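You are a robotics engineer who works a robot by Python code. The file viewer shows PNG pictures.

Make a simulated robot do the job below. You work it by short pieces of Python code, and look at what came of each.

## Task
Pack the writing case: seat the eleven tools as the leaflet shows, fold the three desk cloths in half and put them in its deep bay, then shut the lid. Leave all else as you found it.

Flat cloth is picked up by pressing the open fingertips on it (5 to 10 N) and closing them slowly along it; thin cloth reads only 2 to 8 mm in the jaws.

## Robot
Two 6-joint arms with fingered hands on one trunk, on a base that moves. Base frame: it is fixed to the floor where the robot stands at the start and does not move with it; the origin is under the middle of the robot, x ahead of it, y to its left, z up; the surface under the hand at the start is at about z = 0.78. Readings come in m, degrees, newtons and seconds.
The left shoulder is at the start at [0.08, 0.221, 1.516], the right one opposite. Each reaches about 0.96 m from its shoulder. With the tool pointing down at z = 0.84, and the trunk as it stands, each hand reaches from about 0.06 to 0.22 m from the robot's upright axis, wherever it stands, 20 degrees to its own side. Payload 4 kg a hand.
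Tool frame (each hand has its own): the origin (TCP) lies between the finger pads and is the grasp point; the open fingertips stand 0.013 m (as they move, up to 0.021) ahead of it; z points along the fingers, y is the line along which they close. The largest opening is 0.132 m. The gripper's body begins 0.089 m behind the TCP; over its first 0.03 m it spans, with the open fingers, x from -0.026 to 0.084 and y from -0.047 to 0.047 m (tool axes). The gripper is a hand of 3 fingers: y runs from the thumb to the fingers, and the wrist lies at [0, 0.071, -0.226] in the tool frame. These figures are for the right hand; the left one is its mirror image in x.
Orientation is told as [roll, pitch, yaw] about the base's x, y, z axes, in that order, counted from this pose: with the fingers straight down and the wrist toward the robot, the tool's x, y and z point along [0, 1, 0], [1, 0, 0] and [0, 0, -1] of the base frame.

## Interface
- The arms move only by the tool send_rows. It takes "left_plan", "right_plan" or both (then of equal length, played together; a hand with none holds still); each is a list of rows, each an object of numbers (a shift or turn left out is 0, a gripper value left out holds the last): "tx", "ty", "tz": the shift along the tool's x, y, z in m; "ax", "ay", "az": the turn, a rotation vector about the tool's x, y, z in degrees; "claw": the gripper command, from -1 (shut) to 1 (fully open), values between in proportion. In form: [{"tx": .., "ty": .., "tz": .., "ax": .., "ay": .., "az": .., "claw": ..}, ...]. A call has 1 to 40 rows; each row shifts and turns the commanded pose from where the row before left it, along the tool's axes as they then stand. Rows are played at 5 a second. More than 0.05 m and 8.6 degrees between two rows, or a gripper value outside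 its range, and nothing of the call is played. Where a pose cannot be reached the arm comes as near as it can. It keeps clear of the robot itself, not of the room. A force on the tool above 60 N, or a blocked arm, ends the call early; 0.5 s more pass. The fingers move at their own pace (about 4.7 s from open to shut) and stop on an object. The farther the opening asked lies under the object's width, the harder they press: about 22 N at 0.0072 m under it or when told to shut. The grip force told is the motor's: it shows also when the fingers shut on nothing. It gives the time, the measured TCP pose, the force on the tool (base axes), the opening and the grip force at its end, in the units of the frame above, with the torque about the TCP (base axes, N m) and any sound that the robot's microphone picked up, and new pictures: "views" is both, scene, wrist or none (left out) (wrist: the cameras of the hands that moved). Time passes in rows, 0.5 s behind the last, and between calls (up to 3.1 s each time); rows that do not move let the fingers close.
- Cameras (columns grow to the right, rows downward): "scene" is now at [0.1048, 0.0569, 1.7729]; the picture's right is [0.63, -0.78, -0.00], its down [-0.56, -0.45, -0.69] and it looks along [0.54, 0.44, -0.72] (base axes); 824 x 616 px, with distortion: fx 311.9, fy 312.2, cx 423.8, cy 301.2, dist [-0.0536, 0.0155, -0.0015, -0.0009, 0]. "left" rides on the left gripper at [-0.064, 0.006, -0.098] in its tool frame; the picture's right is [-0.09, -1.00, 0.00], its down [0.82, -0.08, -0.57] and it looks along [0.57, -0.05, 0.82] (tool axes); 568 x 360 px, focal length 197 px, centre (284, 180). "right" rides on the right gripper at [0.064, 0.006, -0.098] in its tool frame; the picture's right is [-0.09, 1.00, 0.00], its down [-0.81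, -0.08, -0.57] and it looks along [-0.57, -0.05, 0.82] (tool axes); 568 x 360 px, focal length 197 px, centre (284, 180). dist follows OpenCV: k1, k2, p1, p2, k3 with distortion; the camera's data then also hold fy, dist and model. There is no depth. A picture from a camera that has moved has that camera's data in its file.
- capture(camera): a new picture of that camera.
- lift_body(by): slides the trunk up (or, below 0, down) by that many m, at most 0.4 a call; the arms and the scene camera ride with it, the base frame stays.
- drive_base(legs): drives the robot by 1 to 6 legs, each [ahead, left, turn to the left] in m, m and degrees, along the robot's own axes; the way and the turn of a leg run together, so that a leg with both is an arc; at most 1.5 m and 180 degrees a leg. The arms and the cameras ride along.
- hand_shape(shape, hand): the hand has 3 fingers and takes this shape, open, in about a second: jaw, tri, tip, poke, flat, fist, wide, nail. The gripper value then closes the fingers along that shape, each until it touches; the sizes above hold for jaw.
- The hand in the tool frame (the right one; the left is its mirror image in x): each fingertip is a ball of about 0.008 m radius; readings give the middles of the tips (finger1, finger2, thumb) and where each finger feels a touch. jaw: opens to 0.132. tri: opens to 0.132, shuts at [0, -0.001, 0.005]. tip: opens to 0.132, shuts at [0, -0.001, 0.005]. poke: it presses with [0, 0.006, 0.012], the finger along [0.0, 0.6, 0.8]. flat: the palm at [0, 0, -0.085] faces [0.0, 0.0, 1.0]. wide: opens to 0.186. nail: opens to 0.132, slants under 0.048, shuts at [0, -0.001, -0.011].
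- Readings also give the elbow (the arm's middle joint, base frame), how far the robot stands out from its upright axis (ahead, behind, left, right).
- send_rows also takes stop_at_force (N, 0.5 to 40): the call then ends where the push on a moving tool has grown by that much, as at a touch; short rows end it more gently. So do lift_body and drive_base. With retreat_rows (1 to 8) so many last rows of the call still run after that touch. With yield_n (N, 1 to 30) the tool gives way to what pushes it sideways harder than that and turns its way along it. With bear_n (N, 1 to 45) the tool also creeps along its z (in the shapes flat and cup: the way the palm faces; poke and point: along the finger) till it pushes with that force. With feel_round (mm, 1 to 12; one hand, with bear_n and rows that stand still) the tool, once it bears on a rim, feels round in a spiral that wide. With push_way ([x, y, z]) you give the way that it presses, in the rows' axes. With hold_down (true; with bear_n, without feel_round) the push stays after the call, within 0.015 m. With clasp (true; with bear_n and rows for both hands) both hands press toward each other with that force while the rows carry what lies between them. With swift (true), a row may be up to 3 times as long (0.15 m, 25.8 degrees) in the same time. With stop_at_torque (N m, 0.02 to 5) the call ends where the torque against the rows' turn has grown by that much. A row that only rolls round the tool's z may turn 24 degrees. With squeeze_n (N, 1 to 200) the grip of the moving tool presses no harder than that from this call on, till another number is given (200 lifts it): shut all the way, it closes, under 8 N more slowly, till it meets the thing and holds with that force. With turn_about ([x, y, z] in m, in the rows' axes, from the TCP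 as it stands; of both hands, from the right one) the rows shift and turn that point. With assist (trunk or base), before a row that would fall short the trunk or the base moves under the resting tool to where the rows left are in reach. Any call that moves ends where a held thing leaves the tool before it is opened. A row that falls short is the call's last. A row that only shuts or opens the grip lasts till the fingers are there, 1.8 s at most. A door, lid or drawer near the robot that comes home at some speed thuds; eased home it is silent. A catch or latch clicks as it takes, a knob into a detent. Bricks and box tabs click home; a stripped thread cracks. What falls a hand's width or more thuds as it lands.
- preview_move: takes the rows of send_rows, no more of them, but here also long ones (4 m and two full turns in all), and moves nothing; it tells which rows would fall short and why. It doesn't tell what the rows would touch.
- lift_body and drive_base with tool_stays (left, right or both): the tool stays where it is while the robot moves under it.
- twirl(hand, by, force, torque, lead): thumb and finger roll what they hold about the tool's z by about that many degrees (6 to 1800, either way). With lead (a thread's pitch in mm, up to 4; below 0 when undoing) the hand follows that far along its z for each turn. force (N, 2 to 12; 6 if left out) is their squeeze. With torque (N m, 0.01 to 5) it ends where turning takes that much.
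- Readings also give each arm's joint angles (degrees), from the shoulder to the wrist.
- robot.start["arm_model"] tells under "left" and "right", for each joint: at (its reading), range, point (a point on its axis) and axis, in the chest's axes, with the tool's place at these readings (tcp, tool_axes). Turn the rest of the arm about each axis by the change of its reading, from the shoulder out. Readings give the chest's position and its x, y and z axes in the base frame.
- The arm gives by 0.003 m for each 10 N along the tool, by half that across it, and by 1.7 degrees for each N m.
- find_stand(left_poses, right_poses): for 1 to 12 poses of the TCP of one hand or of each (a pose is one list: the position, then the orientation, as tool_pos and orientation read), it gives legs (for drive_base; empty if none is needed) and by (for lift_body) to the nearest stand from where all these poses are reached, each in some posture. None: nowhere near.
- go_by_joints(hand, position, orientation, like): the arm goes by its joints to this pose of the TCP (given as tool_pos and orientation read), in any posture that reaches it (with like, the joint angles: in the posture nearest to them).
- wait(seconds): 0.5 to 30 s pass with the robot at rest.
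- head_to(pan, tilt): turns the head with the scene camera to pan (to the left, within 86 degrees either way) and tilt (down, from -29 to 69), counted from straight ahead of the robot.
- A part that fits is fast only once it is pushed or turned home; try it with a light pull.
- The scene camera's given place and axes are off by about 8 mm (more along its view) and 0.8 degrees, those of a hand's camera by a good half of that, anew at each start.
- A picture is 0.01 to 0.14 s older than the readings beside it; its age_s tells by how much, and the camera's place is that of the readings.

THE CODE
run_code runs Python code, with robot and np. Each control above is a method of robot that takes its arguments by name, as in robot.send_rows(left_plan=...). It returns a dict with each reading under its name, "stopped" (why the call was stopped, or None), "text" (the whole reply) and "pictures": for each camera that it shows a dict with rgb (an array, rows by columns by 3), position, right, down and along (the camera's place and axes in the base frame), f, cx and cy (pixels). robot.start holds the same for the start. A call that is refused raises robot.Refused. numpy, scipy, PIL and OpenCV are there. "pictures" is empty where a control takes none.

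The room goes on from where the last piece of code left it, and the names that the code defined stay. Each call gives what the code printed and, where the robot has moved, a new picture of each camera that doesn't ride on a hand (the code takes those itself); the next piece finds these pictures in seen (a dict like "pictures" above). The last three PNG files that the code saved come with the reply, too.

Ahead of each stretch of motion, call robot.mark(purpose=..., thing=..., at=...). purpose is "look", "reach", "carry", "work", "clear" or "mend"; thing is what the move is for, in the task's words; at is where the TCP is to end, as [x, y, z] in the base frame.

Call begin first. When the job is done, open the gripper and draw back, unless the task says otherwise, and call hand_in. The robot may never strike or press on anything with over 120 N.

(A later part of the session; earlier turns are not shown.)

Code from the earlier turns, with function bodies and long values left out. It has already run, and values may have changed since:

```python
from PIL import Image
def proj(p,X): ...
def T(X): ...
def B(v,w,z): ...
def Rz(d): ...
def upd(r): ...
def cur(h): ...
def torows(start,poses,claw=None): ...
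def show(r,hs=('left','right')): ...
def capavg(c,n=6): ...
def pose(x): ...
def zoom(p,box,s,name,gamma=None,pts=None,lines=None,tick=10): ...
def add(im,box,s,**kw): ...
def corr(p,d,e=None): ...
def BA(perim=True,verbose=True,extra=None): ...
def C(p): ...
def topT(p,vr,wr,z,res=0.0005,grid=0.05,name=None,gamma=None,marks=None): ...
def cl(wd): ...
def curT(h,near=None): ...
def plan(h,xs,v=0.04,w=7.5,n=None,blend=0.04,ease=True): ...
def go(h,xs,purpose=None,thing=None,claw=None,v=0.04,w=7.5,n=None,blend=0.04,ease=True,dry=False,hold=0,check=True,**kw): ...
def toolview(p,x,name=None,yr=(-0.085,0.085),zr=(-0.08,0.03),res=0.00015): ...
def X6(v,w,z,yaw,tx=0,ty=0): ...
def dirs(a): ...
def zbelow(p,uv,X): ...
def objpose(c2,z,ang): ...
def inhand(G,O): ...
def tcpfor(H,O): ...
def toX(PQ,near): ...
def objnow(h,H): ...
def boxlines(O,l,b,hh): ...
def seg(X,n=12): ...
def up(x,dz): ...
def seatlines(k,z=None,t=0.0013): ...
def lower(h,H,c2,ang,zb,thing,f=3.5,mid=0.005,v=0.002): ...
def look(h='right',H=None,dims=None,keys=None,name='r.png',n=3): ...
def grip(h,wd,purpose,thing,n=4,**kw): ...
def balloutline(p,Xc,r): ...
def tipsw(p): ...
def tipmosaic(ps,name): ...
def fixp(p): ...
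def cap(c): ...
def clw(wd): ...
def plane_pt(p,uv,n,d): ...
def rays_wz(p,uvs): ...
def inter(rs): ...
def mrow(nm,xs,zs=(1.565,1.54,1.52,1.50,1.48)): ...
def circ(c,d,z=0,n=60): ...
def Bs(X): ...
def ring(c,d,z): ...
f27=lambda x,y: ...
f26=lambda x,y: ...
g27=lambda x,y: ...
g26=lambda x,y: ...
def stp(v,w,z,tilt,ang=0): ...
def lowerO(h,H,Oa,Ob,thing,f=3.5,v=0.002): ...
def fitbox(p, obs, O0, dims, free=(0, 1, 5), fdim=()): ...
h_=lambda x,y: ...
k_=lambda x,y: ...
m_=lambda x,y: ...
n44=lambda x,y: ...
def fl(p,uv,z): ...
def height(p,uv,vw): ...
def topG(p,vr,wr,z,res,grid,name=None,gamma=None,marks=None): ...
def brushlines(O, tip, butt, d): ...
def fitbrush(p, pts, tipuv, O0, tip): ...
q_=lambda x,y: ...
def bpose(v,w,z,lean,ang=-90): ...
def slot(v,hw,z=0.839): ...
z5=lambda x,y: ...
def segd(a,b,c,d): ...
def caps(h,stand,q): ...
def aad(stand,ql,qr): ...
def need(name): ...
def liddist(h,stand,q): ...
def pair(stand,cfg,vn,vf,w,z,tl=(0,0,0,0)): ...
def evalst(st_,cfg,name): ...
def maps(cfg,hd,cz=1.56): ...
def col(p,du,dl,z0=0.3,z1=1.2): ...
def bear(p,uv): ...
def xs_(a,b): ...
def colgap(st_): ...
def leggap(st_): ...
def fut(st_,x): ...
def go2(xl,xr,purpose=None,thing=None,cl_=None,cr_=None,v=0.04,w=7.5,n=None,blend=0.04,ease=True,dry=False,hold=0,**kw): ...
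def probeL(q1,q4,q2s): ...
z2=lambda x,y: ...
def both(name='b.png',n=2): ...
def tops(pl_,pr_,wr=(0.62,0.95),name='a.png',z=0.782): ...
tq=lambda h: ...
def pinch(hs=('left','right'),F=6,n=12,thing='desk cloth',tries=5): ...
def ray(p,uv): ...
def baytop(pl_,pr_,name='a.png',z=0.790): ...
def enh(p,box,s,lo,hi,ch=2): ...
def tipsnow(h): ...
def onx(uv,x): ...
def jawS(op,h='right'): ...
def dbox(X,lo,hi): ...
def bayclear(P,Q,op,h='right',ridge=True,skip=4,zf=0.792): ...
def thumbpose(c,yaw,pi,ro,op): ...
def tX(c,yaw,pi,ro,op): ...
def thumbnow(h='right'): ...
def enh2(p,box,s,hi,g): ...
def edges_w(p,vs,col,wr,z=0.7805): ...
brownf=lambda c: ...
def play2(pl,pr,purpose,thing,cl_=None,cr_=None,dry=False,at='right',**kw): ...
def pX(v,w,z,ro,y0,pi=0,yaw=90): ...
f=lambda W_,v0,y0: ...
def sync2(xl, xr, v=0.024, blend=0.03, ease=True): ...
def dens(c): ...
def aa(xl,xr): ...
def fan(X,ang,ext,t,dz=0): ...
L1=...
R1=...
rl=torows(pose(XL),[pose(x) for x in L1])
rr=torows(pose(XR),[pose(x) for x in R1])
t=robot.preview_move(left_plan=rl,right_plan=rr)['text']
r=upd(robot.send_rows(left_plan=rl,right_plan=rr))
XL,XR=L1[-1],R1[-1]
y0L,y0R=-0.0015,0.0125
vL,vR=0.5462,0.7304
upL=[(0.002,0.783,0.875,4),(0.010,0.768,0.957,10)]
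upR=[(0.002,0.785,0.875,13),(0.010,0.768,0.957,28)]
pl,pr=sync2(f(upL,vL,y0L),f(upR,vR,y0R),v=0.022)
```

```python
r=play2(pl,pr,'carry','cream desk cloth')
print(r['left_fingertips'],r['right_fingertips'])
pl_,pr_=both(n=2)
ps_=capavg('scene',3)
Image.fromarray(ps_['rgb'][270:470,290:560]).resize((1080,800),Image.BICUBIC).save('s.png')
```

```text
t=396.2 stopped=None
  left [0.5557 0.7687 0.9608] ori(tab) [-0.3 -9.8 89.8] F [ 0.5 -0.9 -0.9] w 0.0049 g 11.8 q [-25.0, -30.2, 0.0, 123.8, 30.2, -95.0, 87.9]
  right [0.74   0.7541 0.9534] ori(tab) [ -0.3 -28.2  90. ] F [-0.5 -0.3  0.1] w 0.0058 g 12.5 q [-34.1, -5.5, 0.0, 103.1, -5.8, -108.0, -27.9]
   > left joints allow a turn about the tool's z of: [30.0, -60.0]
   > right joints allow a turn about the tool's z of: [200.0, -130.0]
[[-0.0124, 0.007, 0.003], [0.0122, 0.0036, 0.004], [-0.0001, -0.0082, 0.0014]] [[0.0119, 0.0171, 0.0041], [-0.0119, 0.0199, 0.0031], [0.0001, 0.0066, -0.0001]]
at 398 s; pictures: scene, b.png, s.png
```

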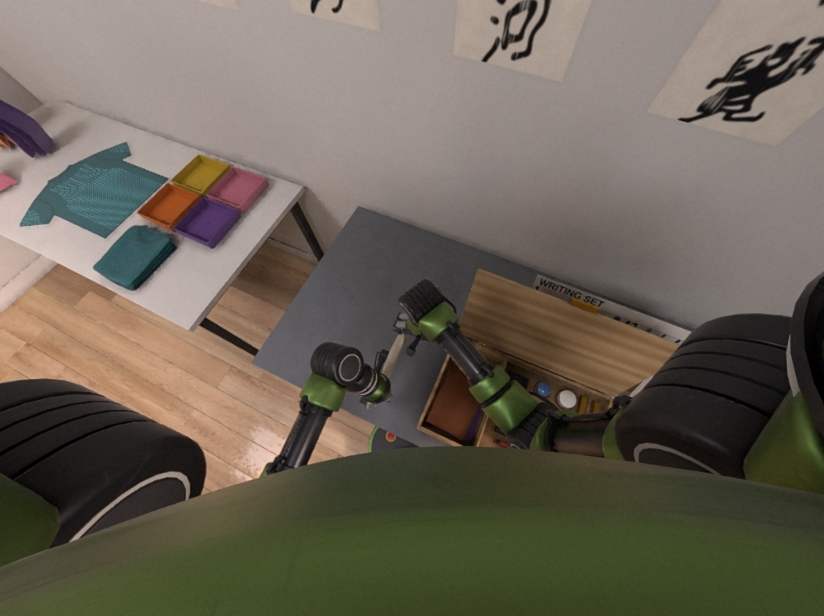

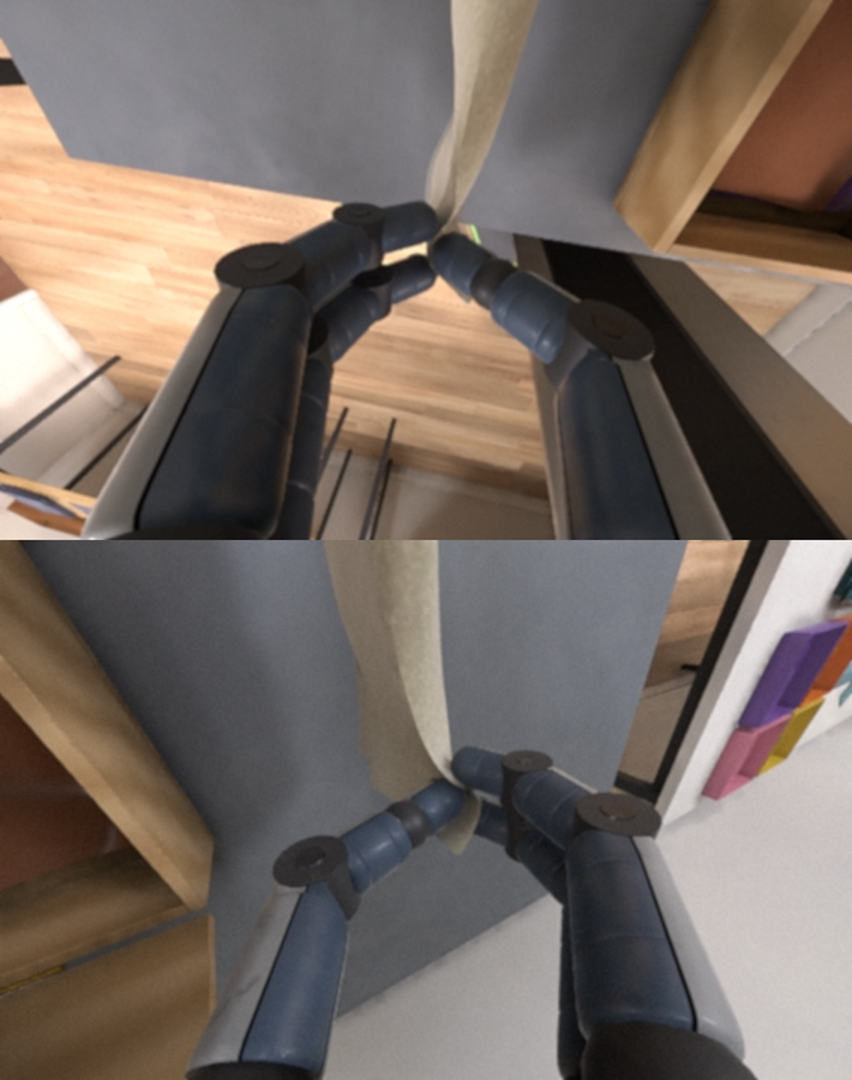

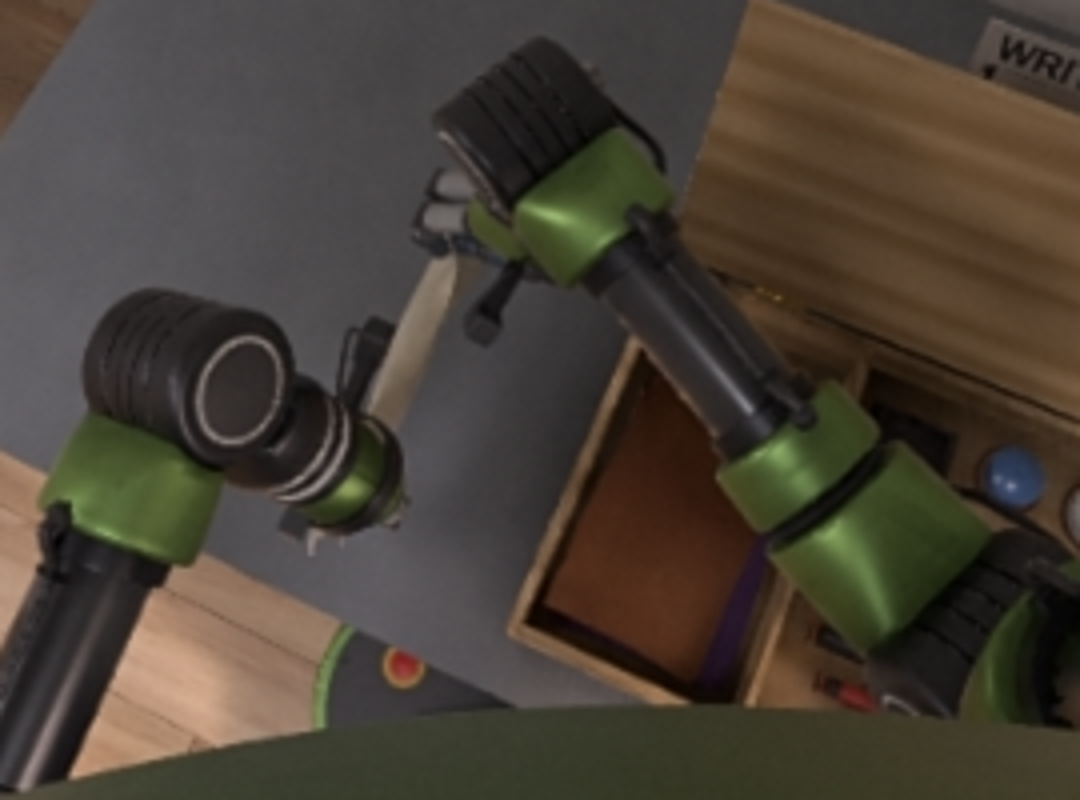

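```python
wL=[(0.030,0.69,0.995,10),(0.0365,0.595,0.995,4),(0.0365,0.53,0.960,-6),(0.0365,0.486,0.938,-9)]
wR=[(0.030,0.69,0.995,33),(0.0365,0.595,0.995,30),(0.0365,0.53,0.960,19),(0.0365,0.486,0.938,13)]
pl,pr=sync2(f(wL,vL,y0L),f(wR,vR,y0R),v=0.022)
play2(pl,pr,None,None,dry=True)
for a,b in zip(pl,pr):
    pa=T(a[0]+a[1]@np.array([0,y0L,0.003]));pb=T(b[0]+b[1]@np.array([0,y0R,0.003]));print(pa.round(4),pb.round(4),round(np.linalg.norm(pa-pb),4),round(min(bayclear(*b,0.005,'right',ridge=False,skip=0).values()),3))
```

```text
0 L [0.558 0.76  0.965] [90. -0. 10.] m21 | R [0.742 0.746 0.957] [90. -0. 29.] m7 aa 0.030 lid 0.089
1 L [0.562 0.745 0.972] [90. -0. 10.] m21 | R [0.746 0.731 0.965] [90. -0. 30.] m7 aa 0.031 lid 0.083
2 L [0.567 0.727 0.981] [90. -0. 10.] m21 | R [0.751 0.713 0.974] [90. -0. 31.] m7 aa 0.032 lid 0.077
3 L [0.572 0.708 0.99 ] [90. -0. 10.] m20 | R [0.756 0.695 0.982] [90. -0. 32.] m8 aa 0.034 lid 0.074
4 L [0.576 0.689 0.997] [90. -0. 10.] m20 | R [0.76  0.676 0.989] [90. -0. 33.] m8 aa 0.035 lid 0.071
5 L [0.578 0.668 0.998] [90. -0.  9.] m21 | R [0.762 0.655 0.991] [90.  0. 32.] m8 aa 0.036 lid 0.070
6 L [0.579 0.648 0.998] [90.  0.  7.] m22 | R [0.763 0.634 0.991] [90.  0. 32.] m8 aa 0.036 lid 0.069
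7 L [0.581 0.627 0.998] [90.  0.  6.] m23 | R [0.765 0.613 0.991] [90.  0. 31.] m8 aa 0.037 lid 0.067
8 L [0.582 0.606 0.998] [90.  0.  5.] m24 | R [0.766 0.592 0.991] [90.  0. 30.] m9 aa 0.038 lid 0.066
9 L [0.583 0.586 0.992] [90.  0.  2.] m26 | R [0.767 0.572 0.986] [90.  0. 28.] m9 aa 0.038 lid 0.065
10 L [0.583 0.568 0.982] [90.  0. -0.] m28 | R [0.767 0.554 0.977] [90. -0. 25.] m9 aa 0.038 lid 0.064
11 L [0.583 0.549 0.972] [90.  0. -3.] m31 | R [0.767 0.535 0.968] [90.  0. 22.] m9 aa 0.037 lid 0.062
12 L [0.583 0.53  0.962] [90. -0. -6.] m34 | R [0.767 0.516 0.958] [90.  0. 19.] m10 aa 0.037 lid 0.061
13 L [0.583 0.512 0.953] [90. -0. -7.] m37 | R [0.767 0.497 0.949] [90.  0. 16.] m-5 aa 0.035 lid 0.059
14 L [0.583 0.496 0.945] [90. -0. -8.] m36 | R [0.767 0.482 0.942] [90.  0. 14.] m-6 aa 0.034 lid 0.057
15 L [0.583 0.488 0.941] [90. -0. -9.] m35 | R [0.767 0.473 0.938] [90. -0. 13.] m-6 aa 0.031 lid 0.057
16 every row is in reach
[0.5579 0.7594 0.9616] [0.7423 0.7583 0.9608] 0.1844 0.1
[0.5618 0.7445 0.9688] [0.7461 0.7437 0.9681] 0.1843 0.095
[0.5667 0.7259 0.9777] [0.751  0.7253 0.9773] 0.1843 0.091
[0.5716 0.7073 0.9867] [0.7559 0.707  0.9865] 0.1843 0.088
[0.5758 0.6881 0.9937] [0.76   0.6881 0.9937] 0.1842 0.085
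[0.5777 0.6675 0.995 ] [0.7619 0.6675 0.995 ] 0.1842 0.082
[0.5792 0.6464 0.995 ] [0.7634 0.6464 0.995 ] 0.1842 0.077
[0.5806 0.6254 0.995 ] [0.7648 0.6254 0.995 ] 0.1842 0.075
[0.582  0.6045 0.9947] [0.7662 0.6045 0.9947] 0.1842 0.074
[0.5827 0.5847 0.9893] [0.7669 0.5847 0.9894] 0.1842 0.072
[0.5827 0.566  0.9794] [0.7669 0.5661 0.9794] 0.1842 0.07
[0.5827 0.5473 0.9693] [0.7669 0.5474 0.9693] 0.1842 0.067
[0.5827 0.5286 0.9594] [0.7669 0.5286 0.9594] 0.1842 0.065
[0.5827 0.5097 0.9498] [0.7669 0.5097 0.9498] 0.1842 0.063
[0.5827 0.4945 0.9423] [0.7669 0.4945 0.9423] 0.1842 0.061
[0.5827 0.486  0.938 ] [0.7669 0.486  0.938 ] 0.1842 0.06
at 401 s; pictures: scene
```

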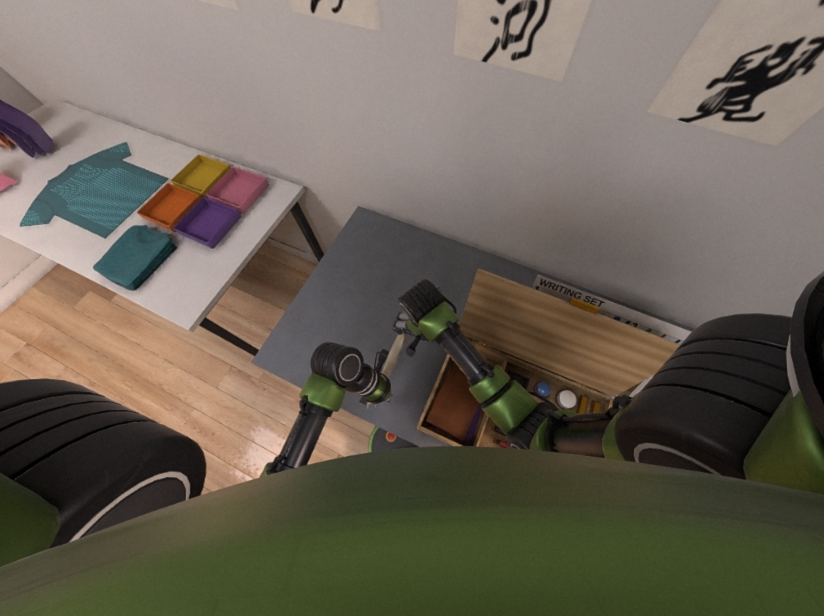

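```python
r=play2(pl,pr,'carry','cream desk cloth')
print(r['left_fingertips'],r['right_fingertips'])
pl_,pr_=both(n=2)
ps_=capavg('scene',3)
Image.fromarray(ps_['rgb'][270:470,340:610]).resize((1080,800),Image.BICUBIC).save('s.png')
```

```text
t=408.5 stopped=None
  left [0.583  0.4869 0.9393] ori(tab) [ 0.   8.8 90.2] F [ 0.4 -0.2 -0.2] w 0.0046 g 12.1 q [-71.3, -13.8, 0.0, 105.1, 39.7, -60.5, 122.0]
  right [0.767  0.4738 0.9373] ori(tab) [  0.3 -13.   90.1] F [-0.3 -0.8 -0.4] w 0.0058 g 12.3 q [2.8, -27.0, 0.0, 118.3, -24.6, -102.9, -66.9]
   > left joints allow a turn about the tool's z of: [80.0, -30.0]
   > right joints allow a turn about the tool's z of: [20.0, -80.0]
[[-0.0124, 0.007, 0.003], [0.0122, 0.0036, 0.004], [-0.0001, -0.0082, 0.0014]] [[0.0119, 0.0171, 0.0041], [-0.0119, 0.0199, 0.0031], [0.0001, 0.0066, -0.0001]]
at 410 s; pictures: scene, b.png, s.png
```

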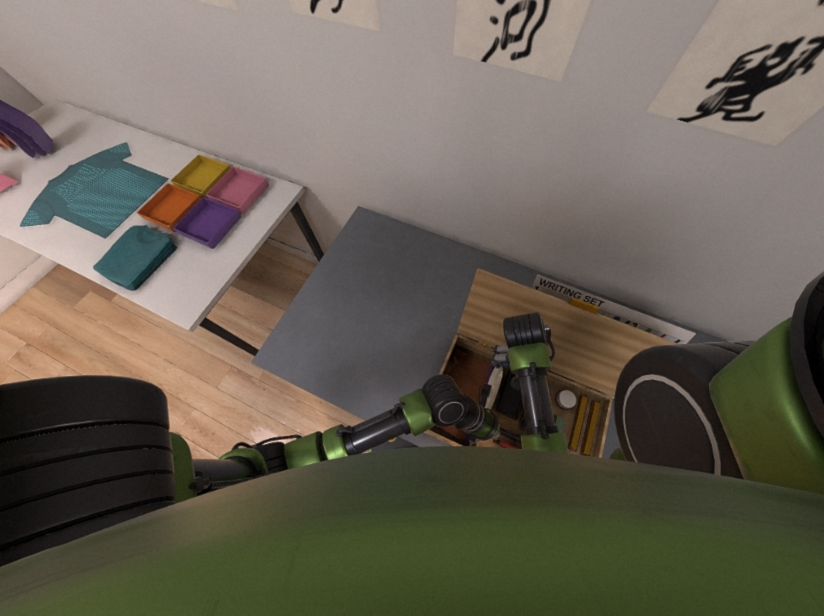

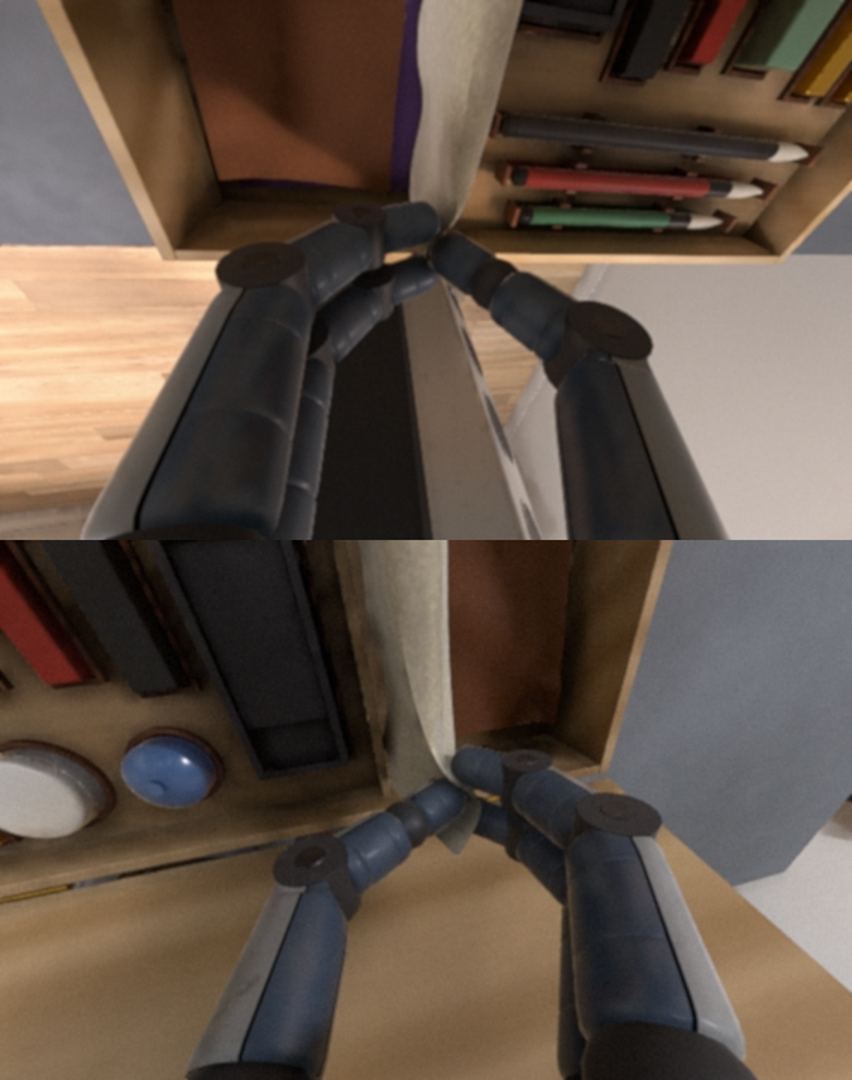

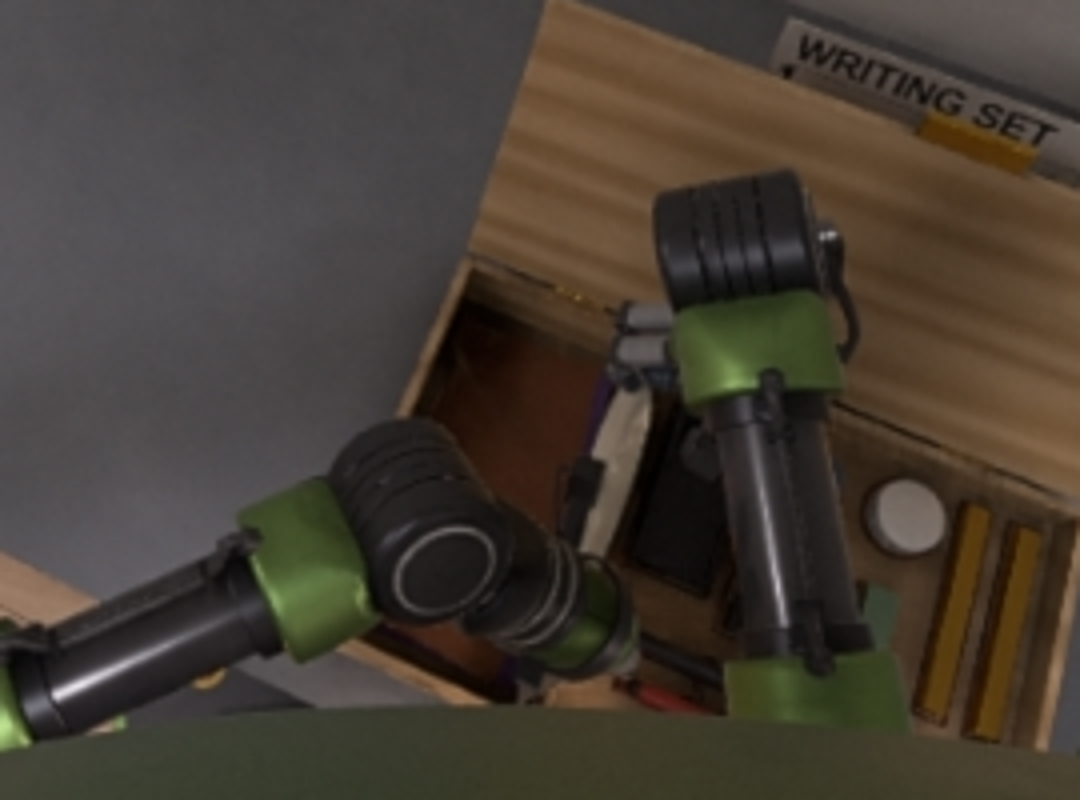

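```python
pl_,pr_=both(n=5)
def crop(p,box,k,g=0.7,pts=None):
    a=p['avg'][box[1]:box[3],box[0]:box[2]]
    a=np.clip((a/170)**g*255,0,255).astype('u1');I=Image.fromarray(a).resize((a.shape[1]*k,a.shape[0]*k),Image.BICUBIC)
    if pts is not None:
        from PIL import ImageDraw
        d=ImageDraw.Draw(I)
        for P,c in pts:
            u=proj(C(p),np.array([P]))[0];x=(u[0]+0.5-box[0])*k;y=(u[1]+0.5-box[1])*k;d.ellipse([x-2,y-2,x+2,y+2],fill=c)
    return I
pts=[(B(v,0.4635,0.849),'red') for v in np.arange(0.54,0.82,0.02)]+[(B(v,0.486,0.828),'cyan') for v in np.arange(0.55,0.80,0.02)]
a=crop(pl_,(220,0,380,200),4,pts=pts);b=crop(pr_,(200,0,360,200),4,pts=pts)
I=Image.new('RGB',(1280,800));I.paste(a,(0,0));I.paste(b,(640,0));I.save('a.png')
lL=[(0.0365,0.486,0.918,-7),(0.0365,0.520,0.892,3),(0.0365,0.570,0.845,18),(0.0365,0.594,0.819,26)]
lR=[(0.0365,0.486,0.918,12),(0.0365,0.520,0.892,14),(0.0365,0.570,0.845,22),(0.0365,0.593,0.819,28)]
pl,pr=sync2(f(lL,vL,y0L),f(lR,vR,y0R),v=0.014,blend=0.015)
play2(pl,pr,None,None,dry=True)
def jaw_off(P,Q,y0): return P+Q@np.array([0,y0,0]),Q
for a,b in list(zip(pl,pr))[-6:]:
    print({k:round(float(x),3) for k,x in bayclear(*jaw_off(*a,y0L),0.002,'left',ridge=False,skip=0,zf=0.802).items()},{k:round(float(x),3) for k,x in bayclear(*jaw_off(*b,y0R*0.6),0.002,'right',ridge=False,skip=0,zf=0.802).items()})
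```

```text
0 L [0.583 0.487 0.933] [90. -0. -8.] m35 | R [0.767 0.474 0.931] [90.  0. 13.] m-5 aa 0.029 lid 0.054
1 L [0.583 0.488 0.923] [90. -0. -7.] m34 | R [0.767 0.474 0.921] [90.  0. 12.] m-5 aa 0.028 lid 0.053
2 L [0.583 0.497 0.914] [90.  0. -4.] m34 | R [0.767 0.482 0.912] [90. -0. 13.] m-4 aa 0.027 lid 0.051
3 L [0.583 0.507 0.906] [90.  0. -1.] m34 | R [0.767 0.493 0.903] [90. -0. 13.] m16 aa 0.025 lid 0.049
4 L [0.583 0.517 0.898] [90.  0.  2.] m33 | R [0.767 0.503 0.895] [90. -0. 14.] m16 aa 0.022 lid 0.047
5 L [0.583 0.527 0.89 ] [90.  0.  5.] m33 | R [0.767 0.513 0.886] [90. -0. 15.] m18 aa 0.021 lid 0.045
6 L [0.583 0.537 0.88 ] [90. -0.  8.] m33 | R [0.767 0.523 0.877] [90. -0. 16.] m19 aa 0.019 lid 0.043
7 L [0.583 0.546 0.872] [90.  0. 11.] m32 | R [0.767 0.532 0.867] [90. -0. 18.] m21 aa 0.018 lid 0.040
8 L [0.583 0.556 0.862] [90.  0. 13.] m32 | R [0.767 0.542 0.858] [90. -0. 20.] m24 aa 0.017 lid 0.038
9 L [0.583 0.565 0.854] [90. -0. 16.] m32 | R [0.767 0.552 0.848] [90. -0. 21.] m26 aa 0.016 lid 0.036
10 L [0.583 0.574 0.844] [90. -0. 19.] m31 | R [0.767 0.561 0.839] [90. -0. 23.] m28 aa 0.016 lid 0.033
11 L [0.583 0.583 0.834] [90. -0. 22.] m31 | R [0.767 0.57  0.829] [90. -0. 25.] m32 aa 0.015 lid 0.030
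12 L [0.583 0.59  0.827] [90. -0. 25.] m30 | R [0.767 0.577 0.82 ] [90. -0. 27.] m34 aa 0.015 lid 0.028
13 L [0.583 0.594 0.822] [90.  0. 26.] m30 | R [0.767 0.581 0.816] [90. -0. 28.] m36 aa 0.015 lid 0.027
14 every row is in reach
{'back': 0.176, 'left': 0.044, 'front': 0.025, 'div': 0.047, 'lid': 0.181, 'floor': 0.045} {'back': 0.028, 'left': 0.05, 'front': 0.171, 'div': 0.036, 'lid': 0.046, 'floor': 0.043}
{'back': 0.171, 'left': 0.033, 'front': 0.024, 'div': 0.046, 'lid': 0.179, 'floor': 0.036} {'back': 0.027, 'left': 0.039, 'front': 0.166, 'div': 0.036, 'lid': 0.046, 'floor': 0.033}
{'back': 0.165, 'left': 0.023, 'front': 0.023, 'div': 0.047, 'lid': 0.176, 'floor': 0.026} {'back': 0.026, 'left': 0.03, 'front': 0.161, 'div': 0.039, 'lid': 0.045, 'floor': 0.024}
{'back': 0.161, 'left': 0.014, 'front': 0.023, 'div': 0.051, 'lid': 0.174, 'floor': 0.016} {'back': 0.025, 'left': 0.021, 'front': 0.156, 'div': 0.044, 'lid': 0.044, 'floor': 0.013}
{'back': 0.157, 'left': 0.008, 'front': 0.022, 'div': 0.055, 'lid': 0.172, 'floor': 0.008} {'back': 0.025, 'left': 0.014, 'front': 0.153, 'div': 0.047, 'lid': 0.043, 'floor': 0.005}
{'back': 0.155, 'left': 0.004, 'front': 0.022, 'div': 0.056, 'lid': 0.17, 'floor': 0.003} {'back': 0.025, 'left': 0.011, 'front': 0.151, 'div': 0.048, 'lid': 0.041, 'floor': 0.001}
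at 416 s; pictures: scene, b.png, a.png
```

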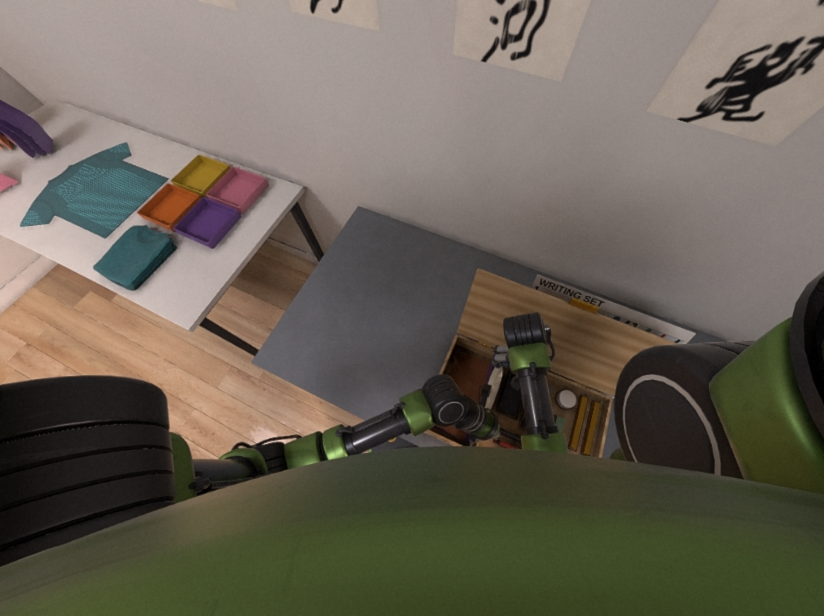

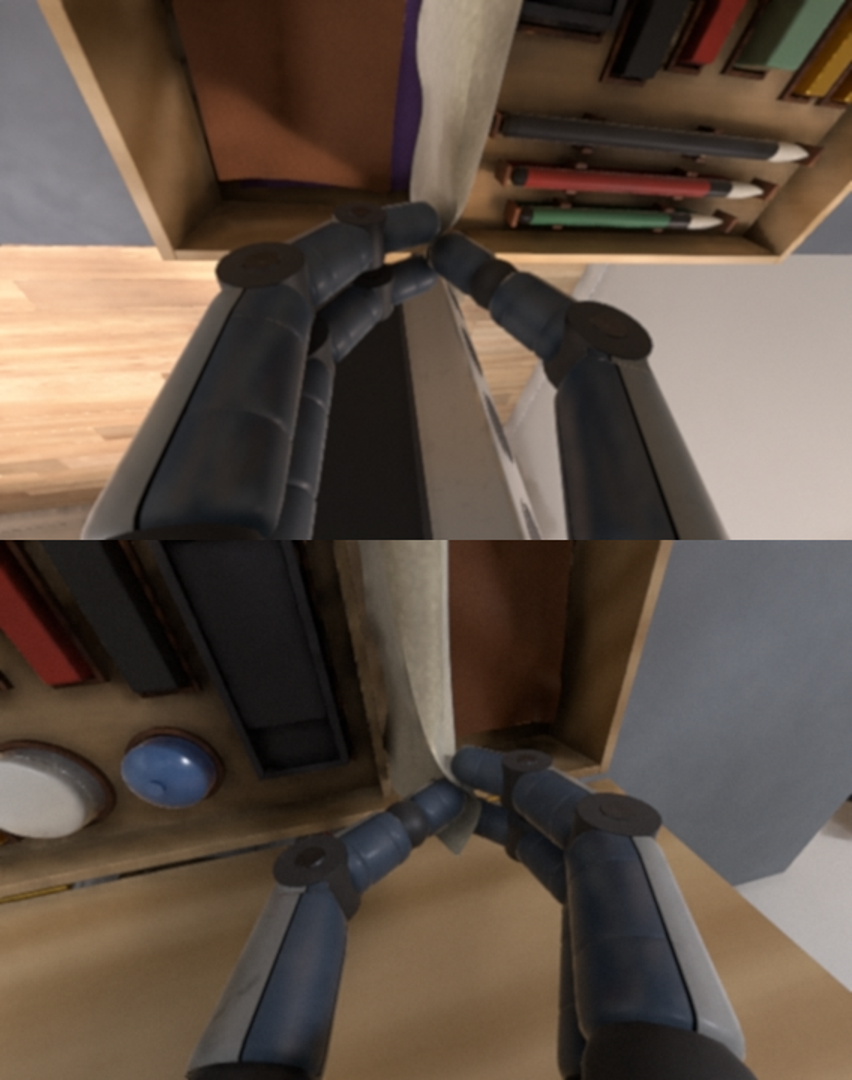

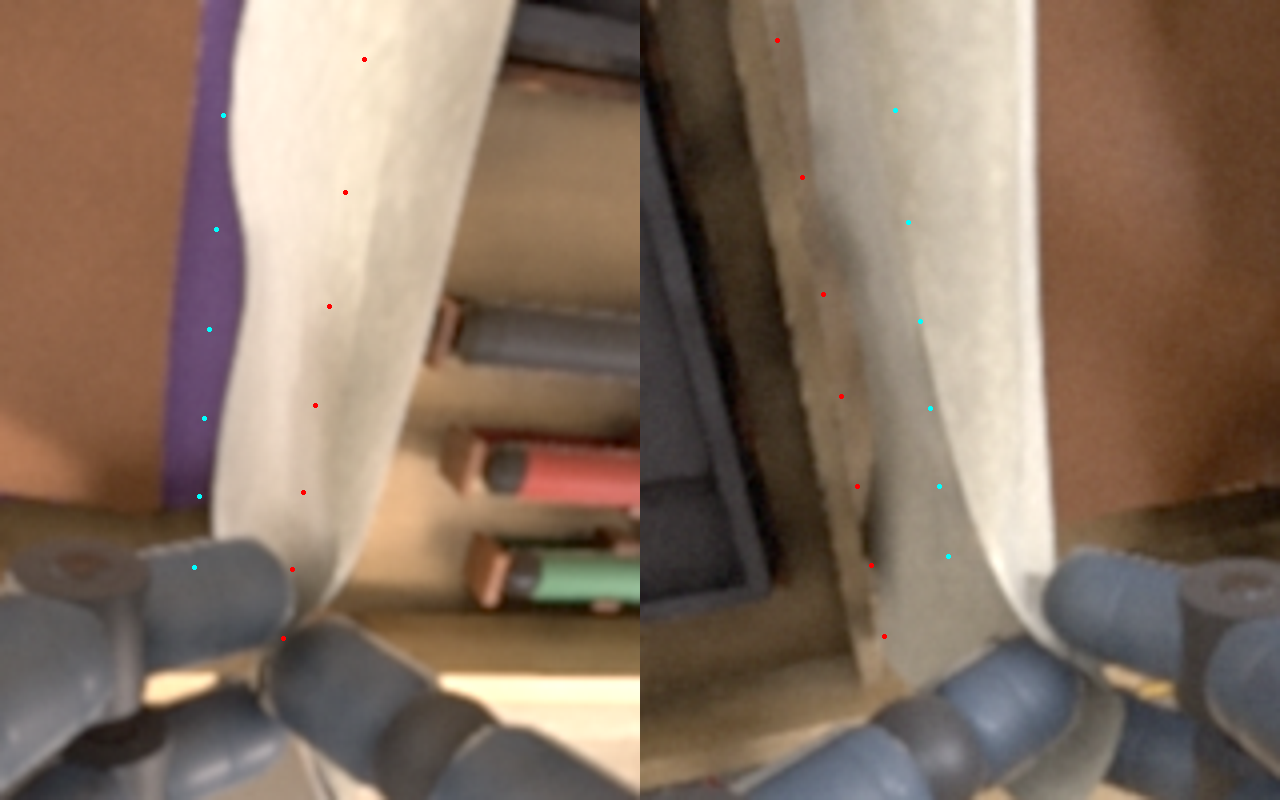

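```python
lL=[(0.0365,0.487,0.918,-7),(0.0365,0.520,0.892,3),(0.0365,0.569,0.845,18),(0.0365,0.592,0.820,26)]
lR=[(0.0365,0.487,0.918,12),(0.0365,0.520,0.892,14),(0.0365,0.569,0.845,22),(0.0365,0.592,0.820,28)]
pl,pr=sync2(f(lL,vL,y0L),f(lR,vR,y0R),v=0.014,blend=0.015)
r=play2(pl,pr,'carry','cream desk cloth')
print(r['left_fingertips'],r['right_fingertips'])
pl_,pr_=both(n=3)
ps_=capavg('scene',3)
Image.fromarray(ps_['rgb'][270:470,340:610]).resize((1080,800),Image.BICUBIC).save('s.png')
```

```text
t=420.8 stopped=None
  left [0.5831 0.5922 0.8236] ori(tab) [  0.  -26.   89.9] F [ 0.5 -0.6  0.4] w 0.0046 g 12.4 q [-75.9, -7.0, 0.0, 82.8, 10.4, -65.9, 133.3]
  right [0.7679 0.5799 0.8172] ori(tab) [ -0.3 -28.2  89.8] F [-0.6 -0.6  0.5] w 0.0058 g 11.9 q [-7.2, -19.1, 0.0, 91.7, -9.8, -79.6, -51.0]
   > left joints allow a turn about the tool's z of: [50.0, -30.0]
   > right joints allow a turn about the tool's z of: [210.0, -80.0]
[[-0.0124, 0.007, 0.003], [0.0122, 0.0036, 0.004], [-0.0001, -0.0082, 0.0014]] [[0.0119, 0.0171, 0.0041], [-0.0119, 0.0199, 0.0031], [0.0001, 0.0066, -0.0001]]
at 421 s; pictures: scene, b.png, s.png
```

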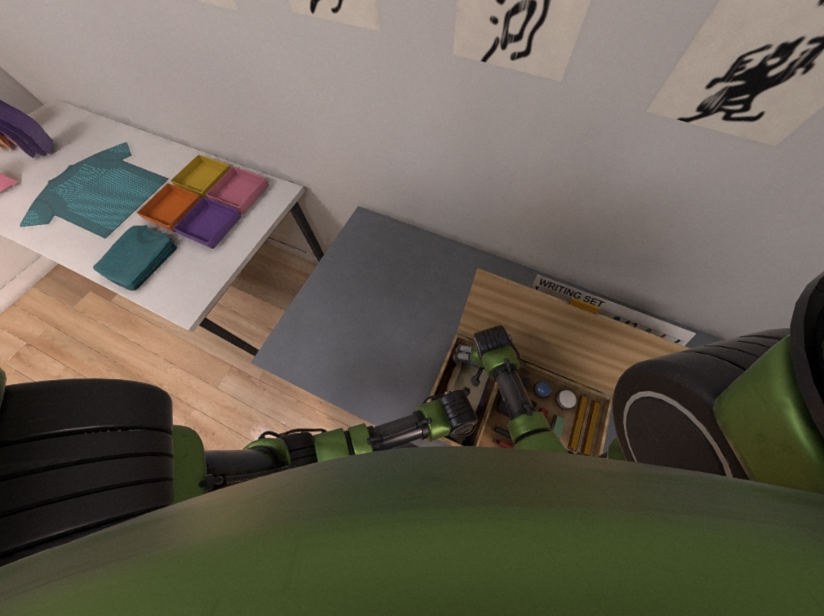

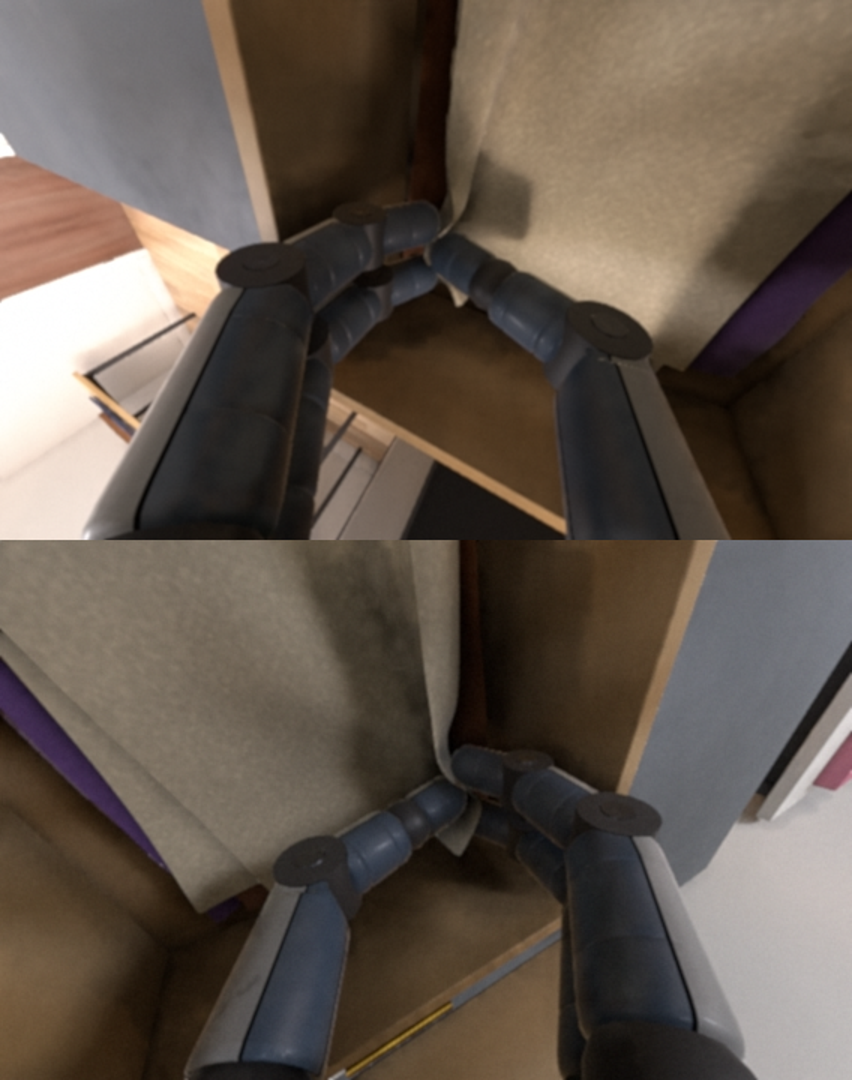

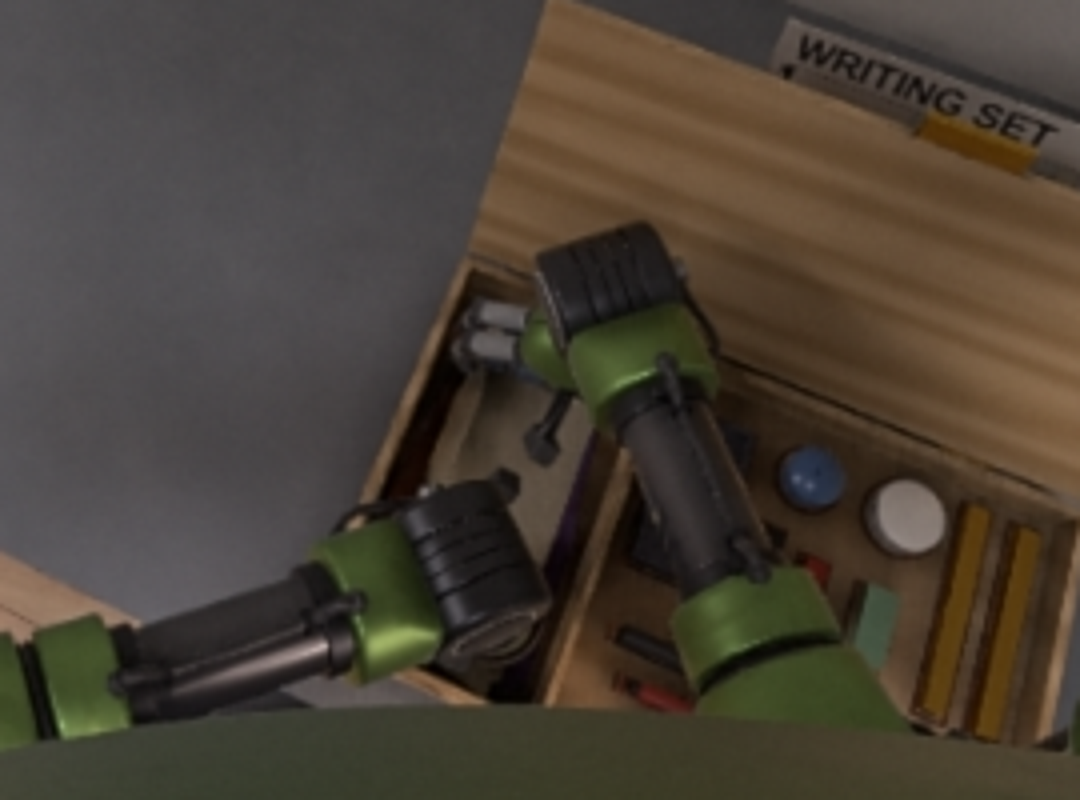

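```python
a=curT('left',90);b=curT('right',90)
L=[a+np.array([0,0.0005,0.002,0,0,0]),a+np.array([0,0.001,0.004,0,0,0]),a+np.array([0,0.001,0.004,0,0,0]),a+np.array([0,0.001,0.004,0,0,0])]
R_=[b+np.array([0,0.003,0.002,0,0,0]),b+np.array([0,0.007,0.005,0,0,0]),b+np.array([0,0.010,0.008,0,0,0]),b+np.array([0,0.011,0.009,0,0,0])]
for x,y in zip(L,R_):
    print({k:round(float(x),3) for k,x in bayclear(*pose(x),0.013,'left',ridge=False,skip=0,zf=0.802).items()},{k:round(float(x),3) for k,x in bayclear(*pose(y),0.013,'right',ridge=False,skip=0,zf=0.802).items()})
```

```text
{'back': 0.156, 'left': 0.001, 'front': 0.023, 'div': 0.055, 'lid': 0.171, 'floor': 0.005} {'back': 0.024, 'left': 0.012, 'front': 0.151, 'div': 0.043, 'lid': 0.041, 'floor': -0.002}
{'back': 0.157, 'left': 0.0, 'front': 0.023, 'div': 0.056, 'lid': 0.171, 'floor': 0.007} {'back': 0.024, 'left': 0.008, 'front': 0.152, 'div': 0.047, 'lid': 0.042, 'floor': 0.001}
{'back': 0.157, 'left': 0.0, 'front': 0.023, 'div': 0.056, 'lid': 0.171, 'floor': 0.007} {'back': 0.024, 'left': 0.005, 'front': 0.153, 'div': 0.05, 'lid': 0.043, 'floor': 0.004}
{'back': 0.157, 'left': 0.0, 'front': 0.023, 'div': 0.056, 'lid': 0.171, 'floor': 0.007} {'back': 0.024, 'left': 0.004, 'front': 0.153, 'div': 0.051, 'lid': 0.043, 'floor': 0.005}
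at 421 s; pictures: none, as the robot has not moved
```

```python
L=[a+np.array([0,-0.0003,0.002,0,0,0]),a+np.array([0,-0.0008,0.004,0,0,0]),a+np.array([0,-0.001,0.005,0,0,0]),a+np.array([0,-0.001,0.006,0,0,0])]
r=play2([pose(x) for x in L],[pose(x) for x in R_],'clear','cream desk cloth',cl_=cl(0.013),cr_=cl(0.013),squeeze_n=200)
print(r['left_fingertips'],r['right_fingertips'])
pl_,pr_=both(n=2)
```

```text
t=422.1 stopped=None
  left [0.5834 0.5921 0.829 ] ori(tab) [  0.  -26.   89.9] F [ 0.1 -1.1 -0.4] w 0.0133 g 0.1 q [-75.9, -7.3, 0.0, 84.0, 10.4, -66.8, 133.4]
  right [0.7684 0.591  0.8263] ori(tab) [ -0.3 -28.2  89.9] F [-0.3 -0.8 -0.2] w 0.0136 g 0.0 q [-9.3, -18.7, 0.0, 93.0, -9.5, -81.7, -49.2]
   > left_touch: [[-0.0119, 0.0386, -0.006], -, -]
   > left joints allow a turn about the tool's z of: [40.0, -30.0]
   > right joints allow a turn about the tool's z of: [240.0, -90.0]
[[-0.0117, 0.0143, 0.0043], [0.0114, 0.0139, 0.005], [-0.0004, -0.0161, 0.0038]] [[0.0122, 0.0145, 0.006], [-0.0116, 0.0154, 0.0055], [0.0002, -0.0161, 0.0039]]
at 422 s; pictures: scene, b.png
```

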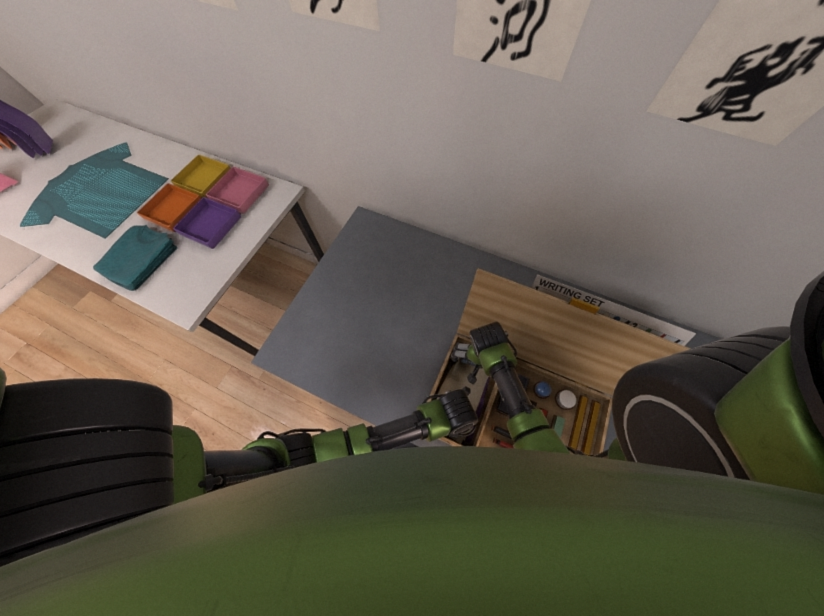

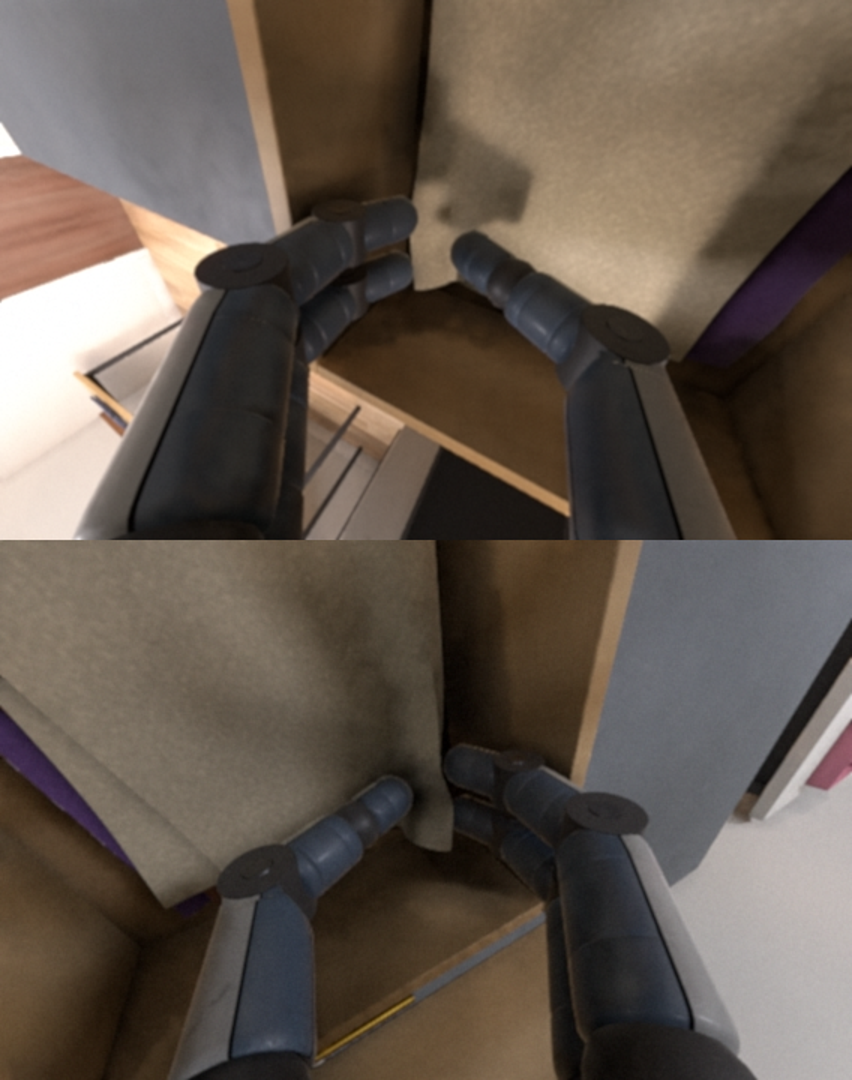

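```python
xl=[(0.5835,0.586,0.845,90,0,24),(0.585,0.580,0.875,90,0,15),(0.585,0.575,0.912,90,0,6)]
xr=[(0.7685,0.586,0.843,90,0,27),(0.768,0.578,0.875,90,0,22),(0.768,0.570,0.912,90,0,16)]
pl,pr=sync2(xl,xr,v=0.02,blend=0.015)
for a_,b_ in zip(pl,pr): print(round(bayclear(*a_,0.013,'left',ridge=False,skip=0)['left'],4),round(min(bayclear(*b_,0.013,'right',ridge=False,skip=0).values()),4))
r=play2(pl,pr,'clear','cream desk cloth')
pl_,pr_=both(n=4);baytop(pl_,pr_,z=0.803)
```

```text
0.0048 0.0065
0.0103 0.0118
0.0182 0.0201
0.0286 0.0323
0.0402 0.0447
0.0473 0.0515
t=423.8 stopped=None
  left [0.5844 0.5757 0.9127] ori(tab) [ 0.  -6.  89.9] F [ 0.6 -0.5 -0.6] w 0.0136 g 0.1 q [-66.2, -16.5, 0.0, 106.1, 28.4, -70.0, 121.8]
  right [0.7678 0.5699 0.9125] ori(tab) [  0.3 -15.8  90. ] F [-0.4 -0.8  0. ] w 0.0136 g 0.0 q [-14.3, -18.9, 0.0, 108.8, -17.9, -106.3, -49.2]
   > left joints allow a turn about the tool's z of: [60.0, -30.0]
   > right joints allow a turn about the tool's z of: [20.0, -100.0]
at 424 s; pictures: scene, b.png, a.png
```

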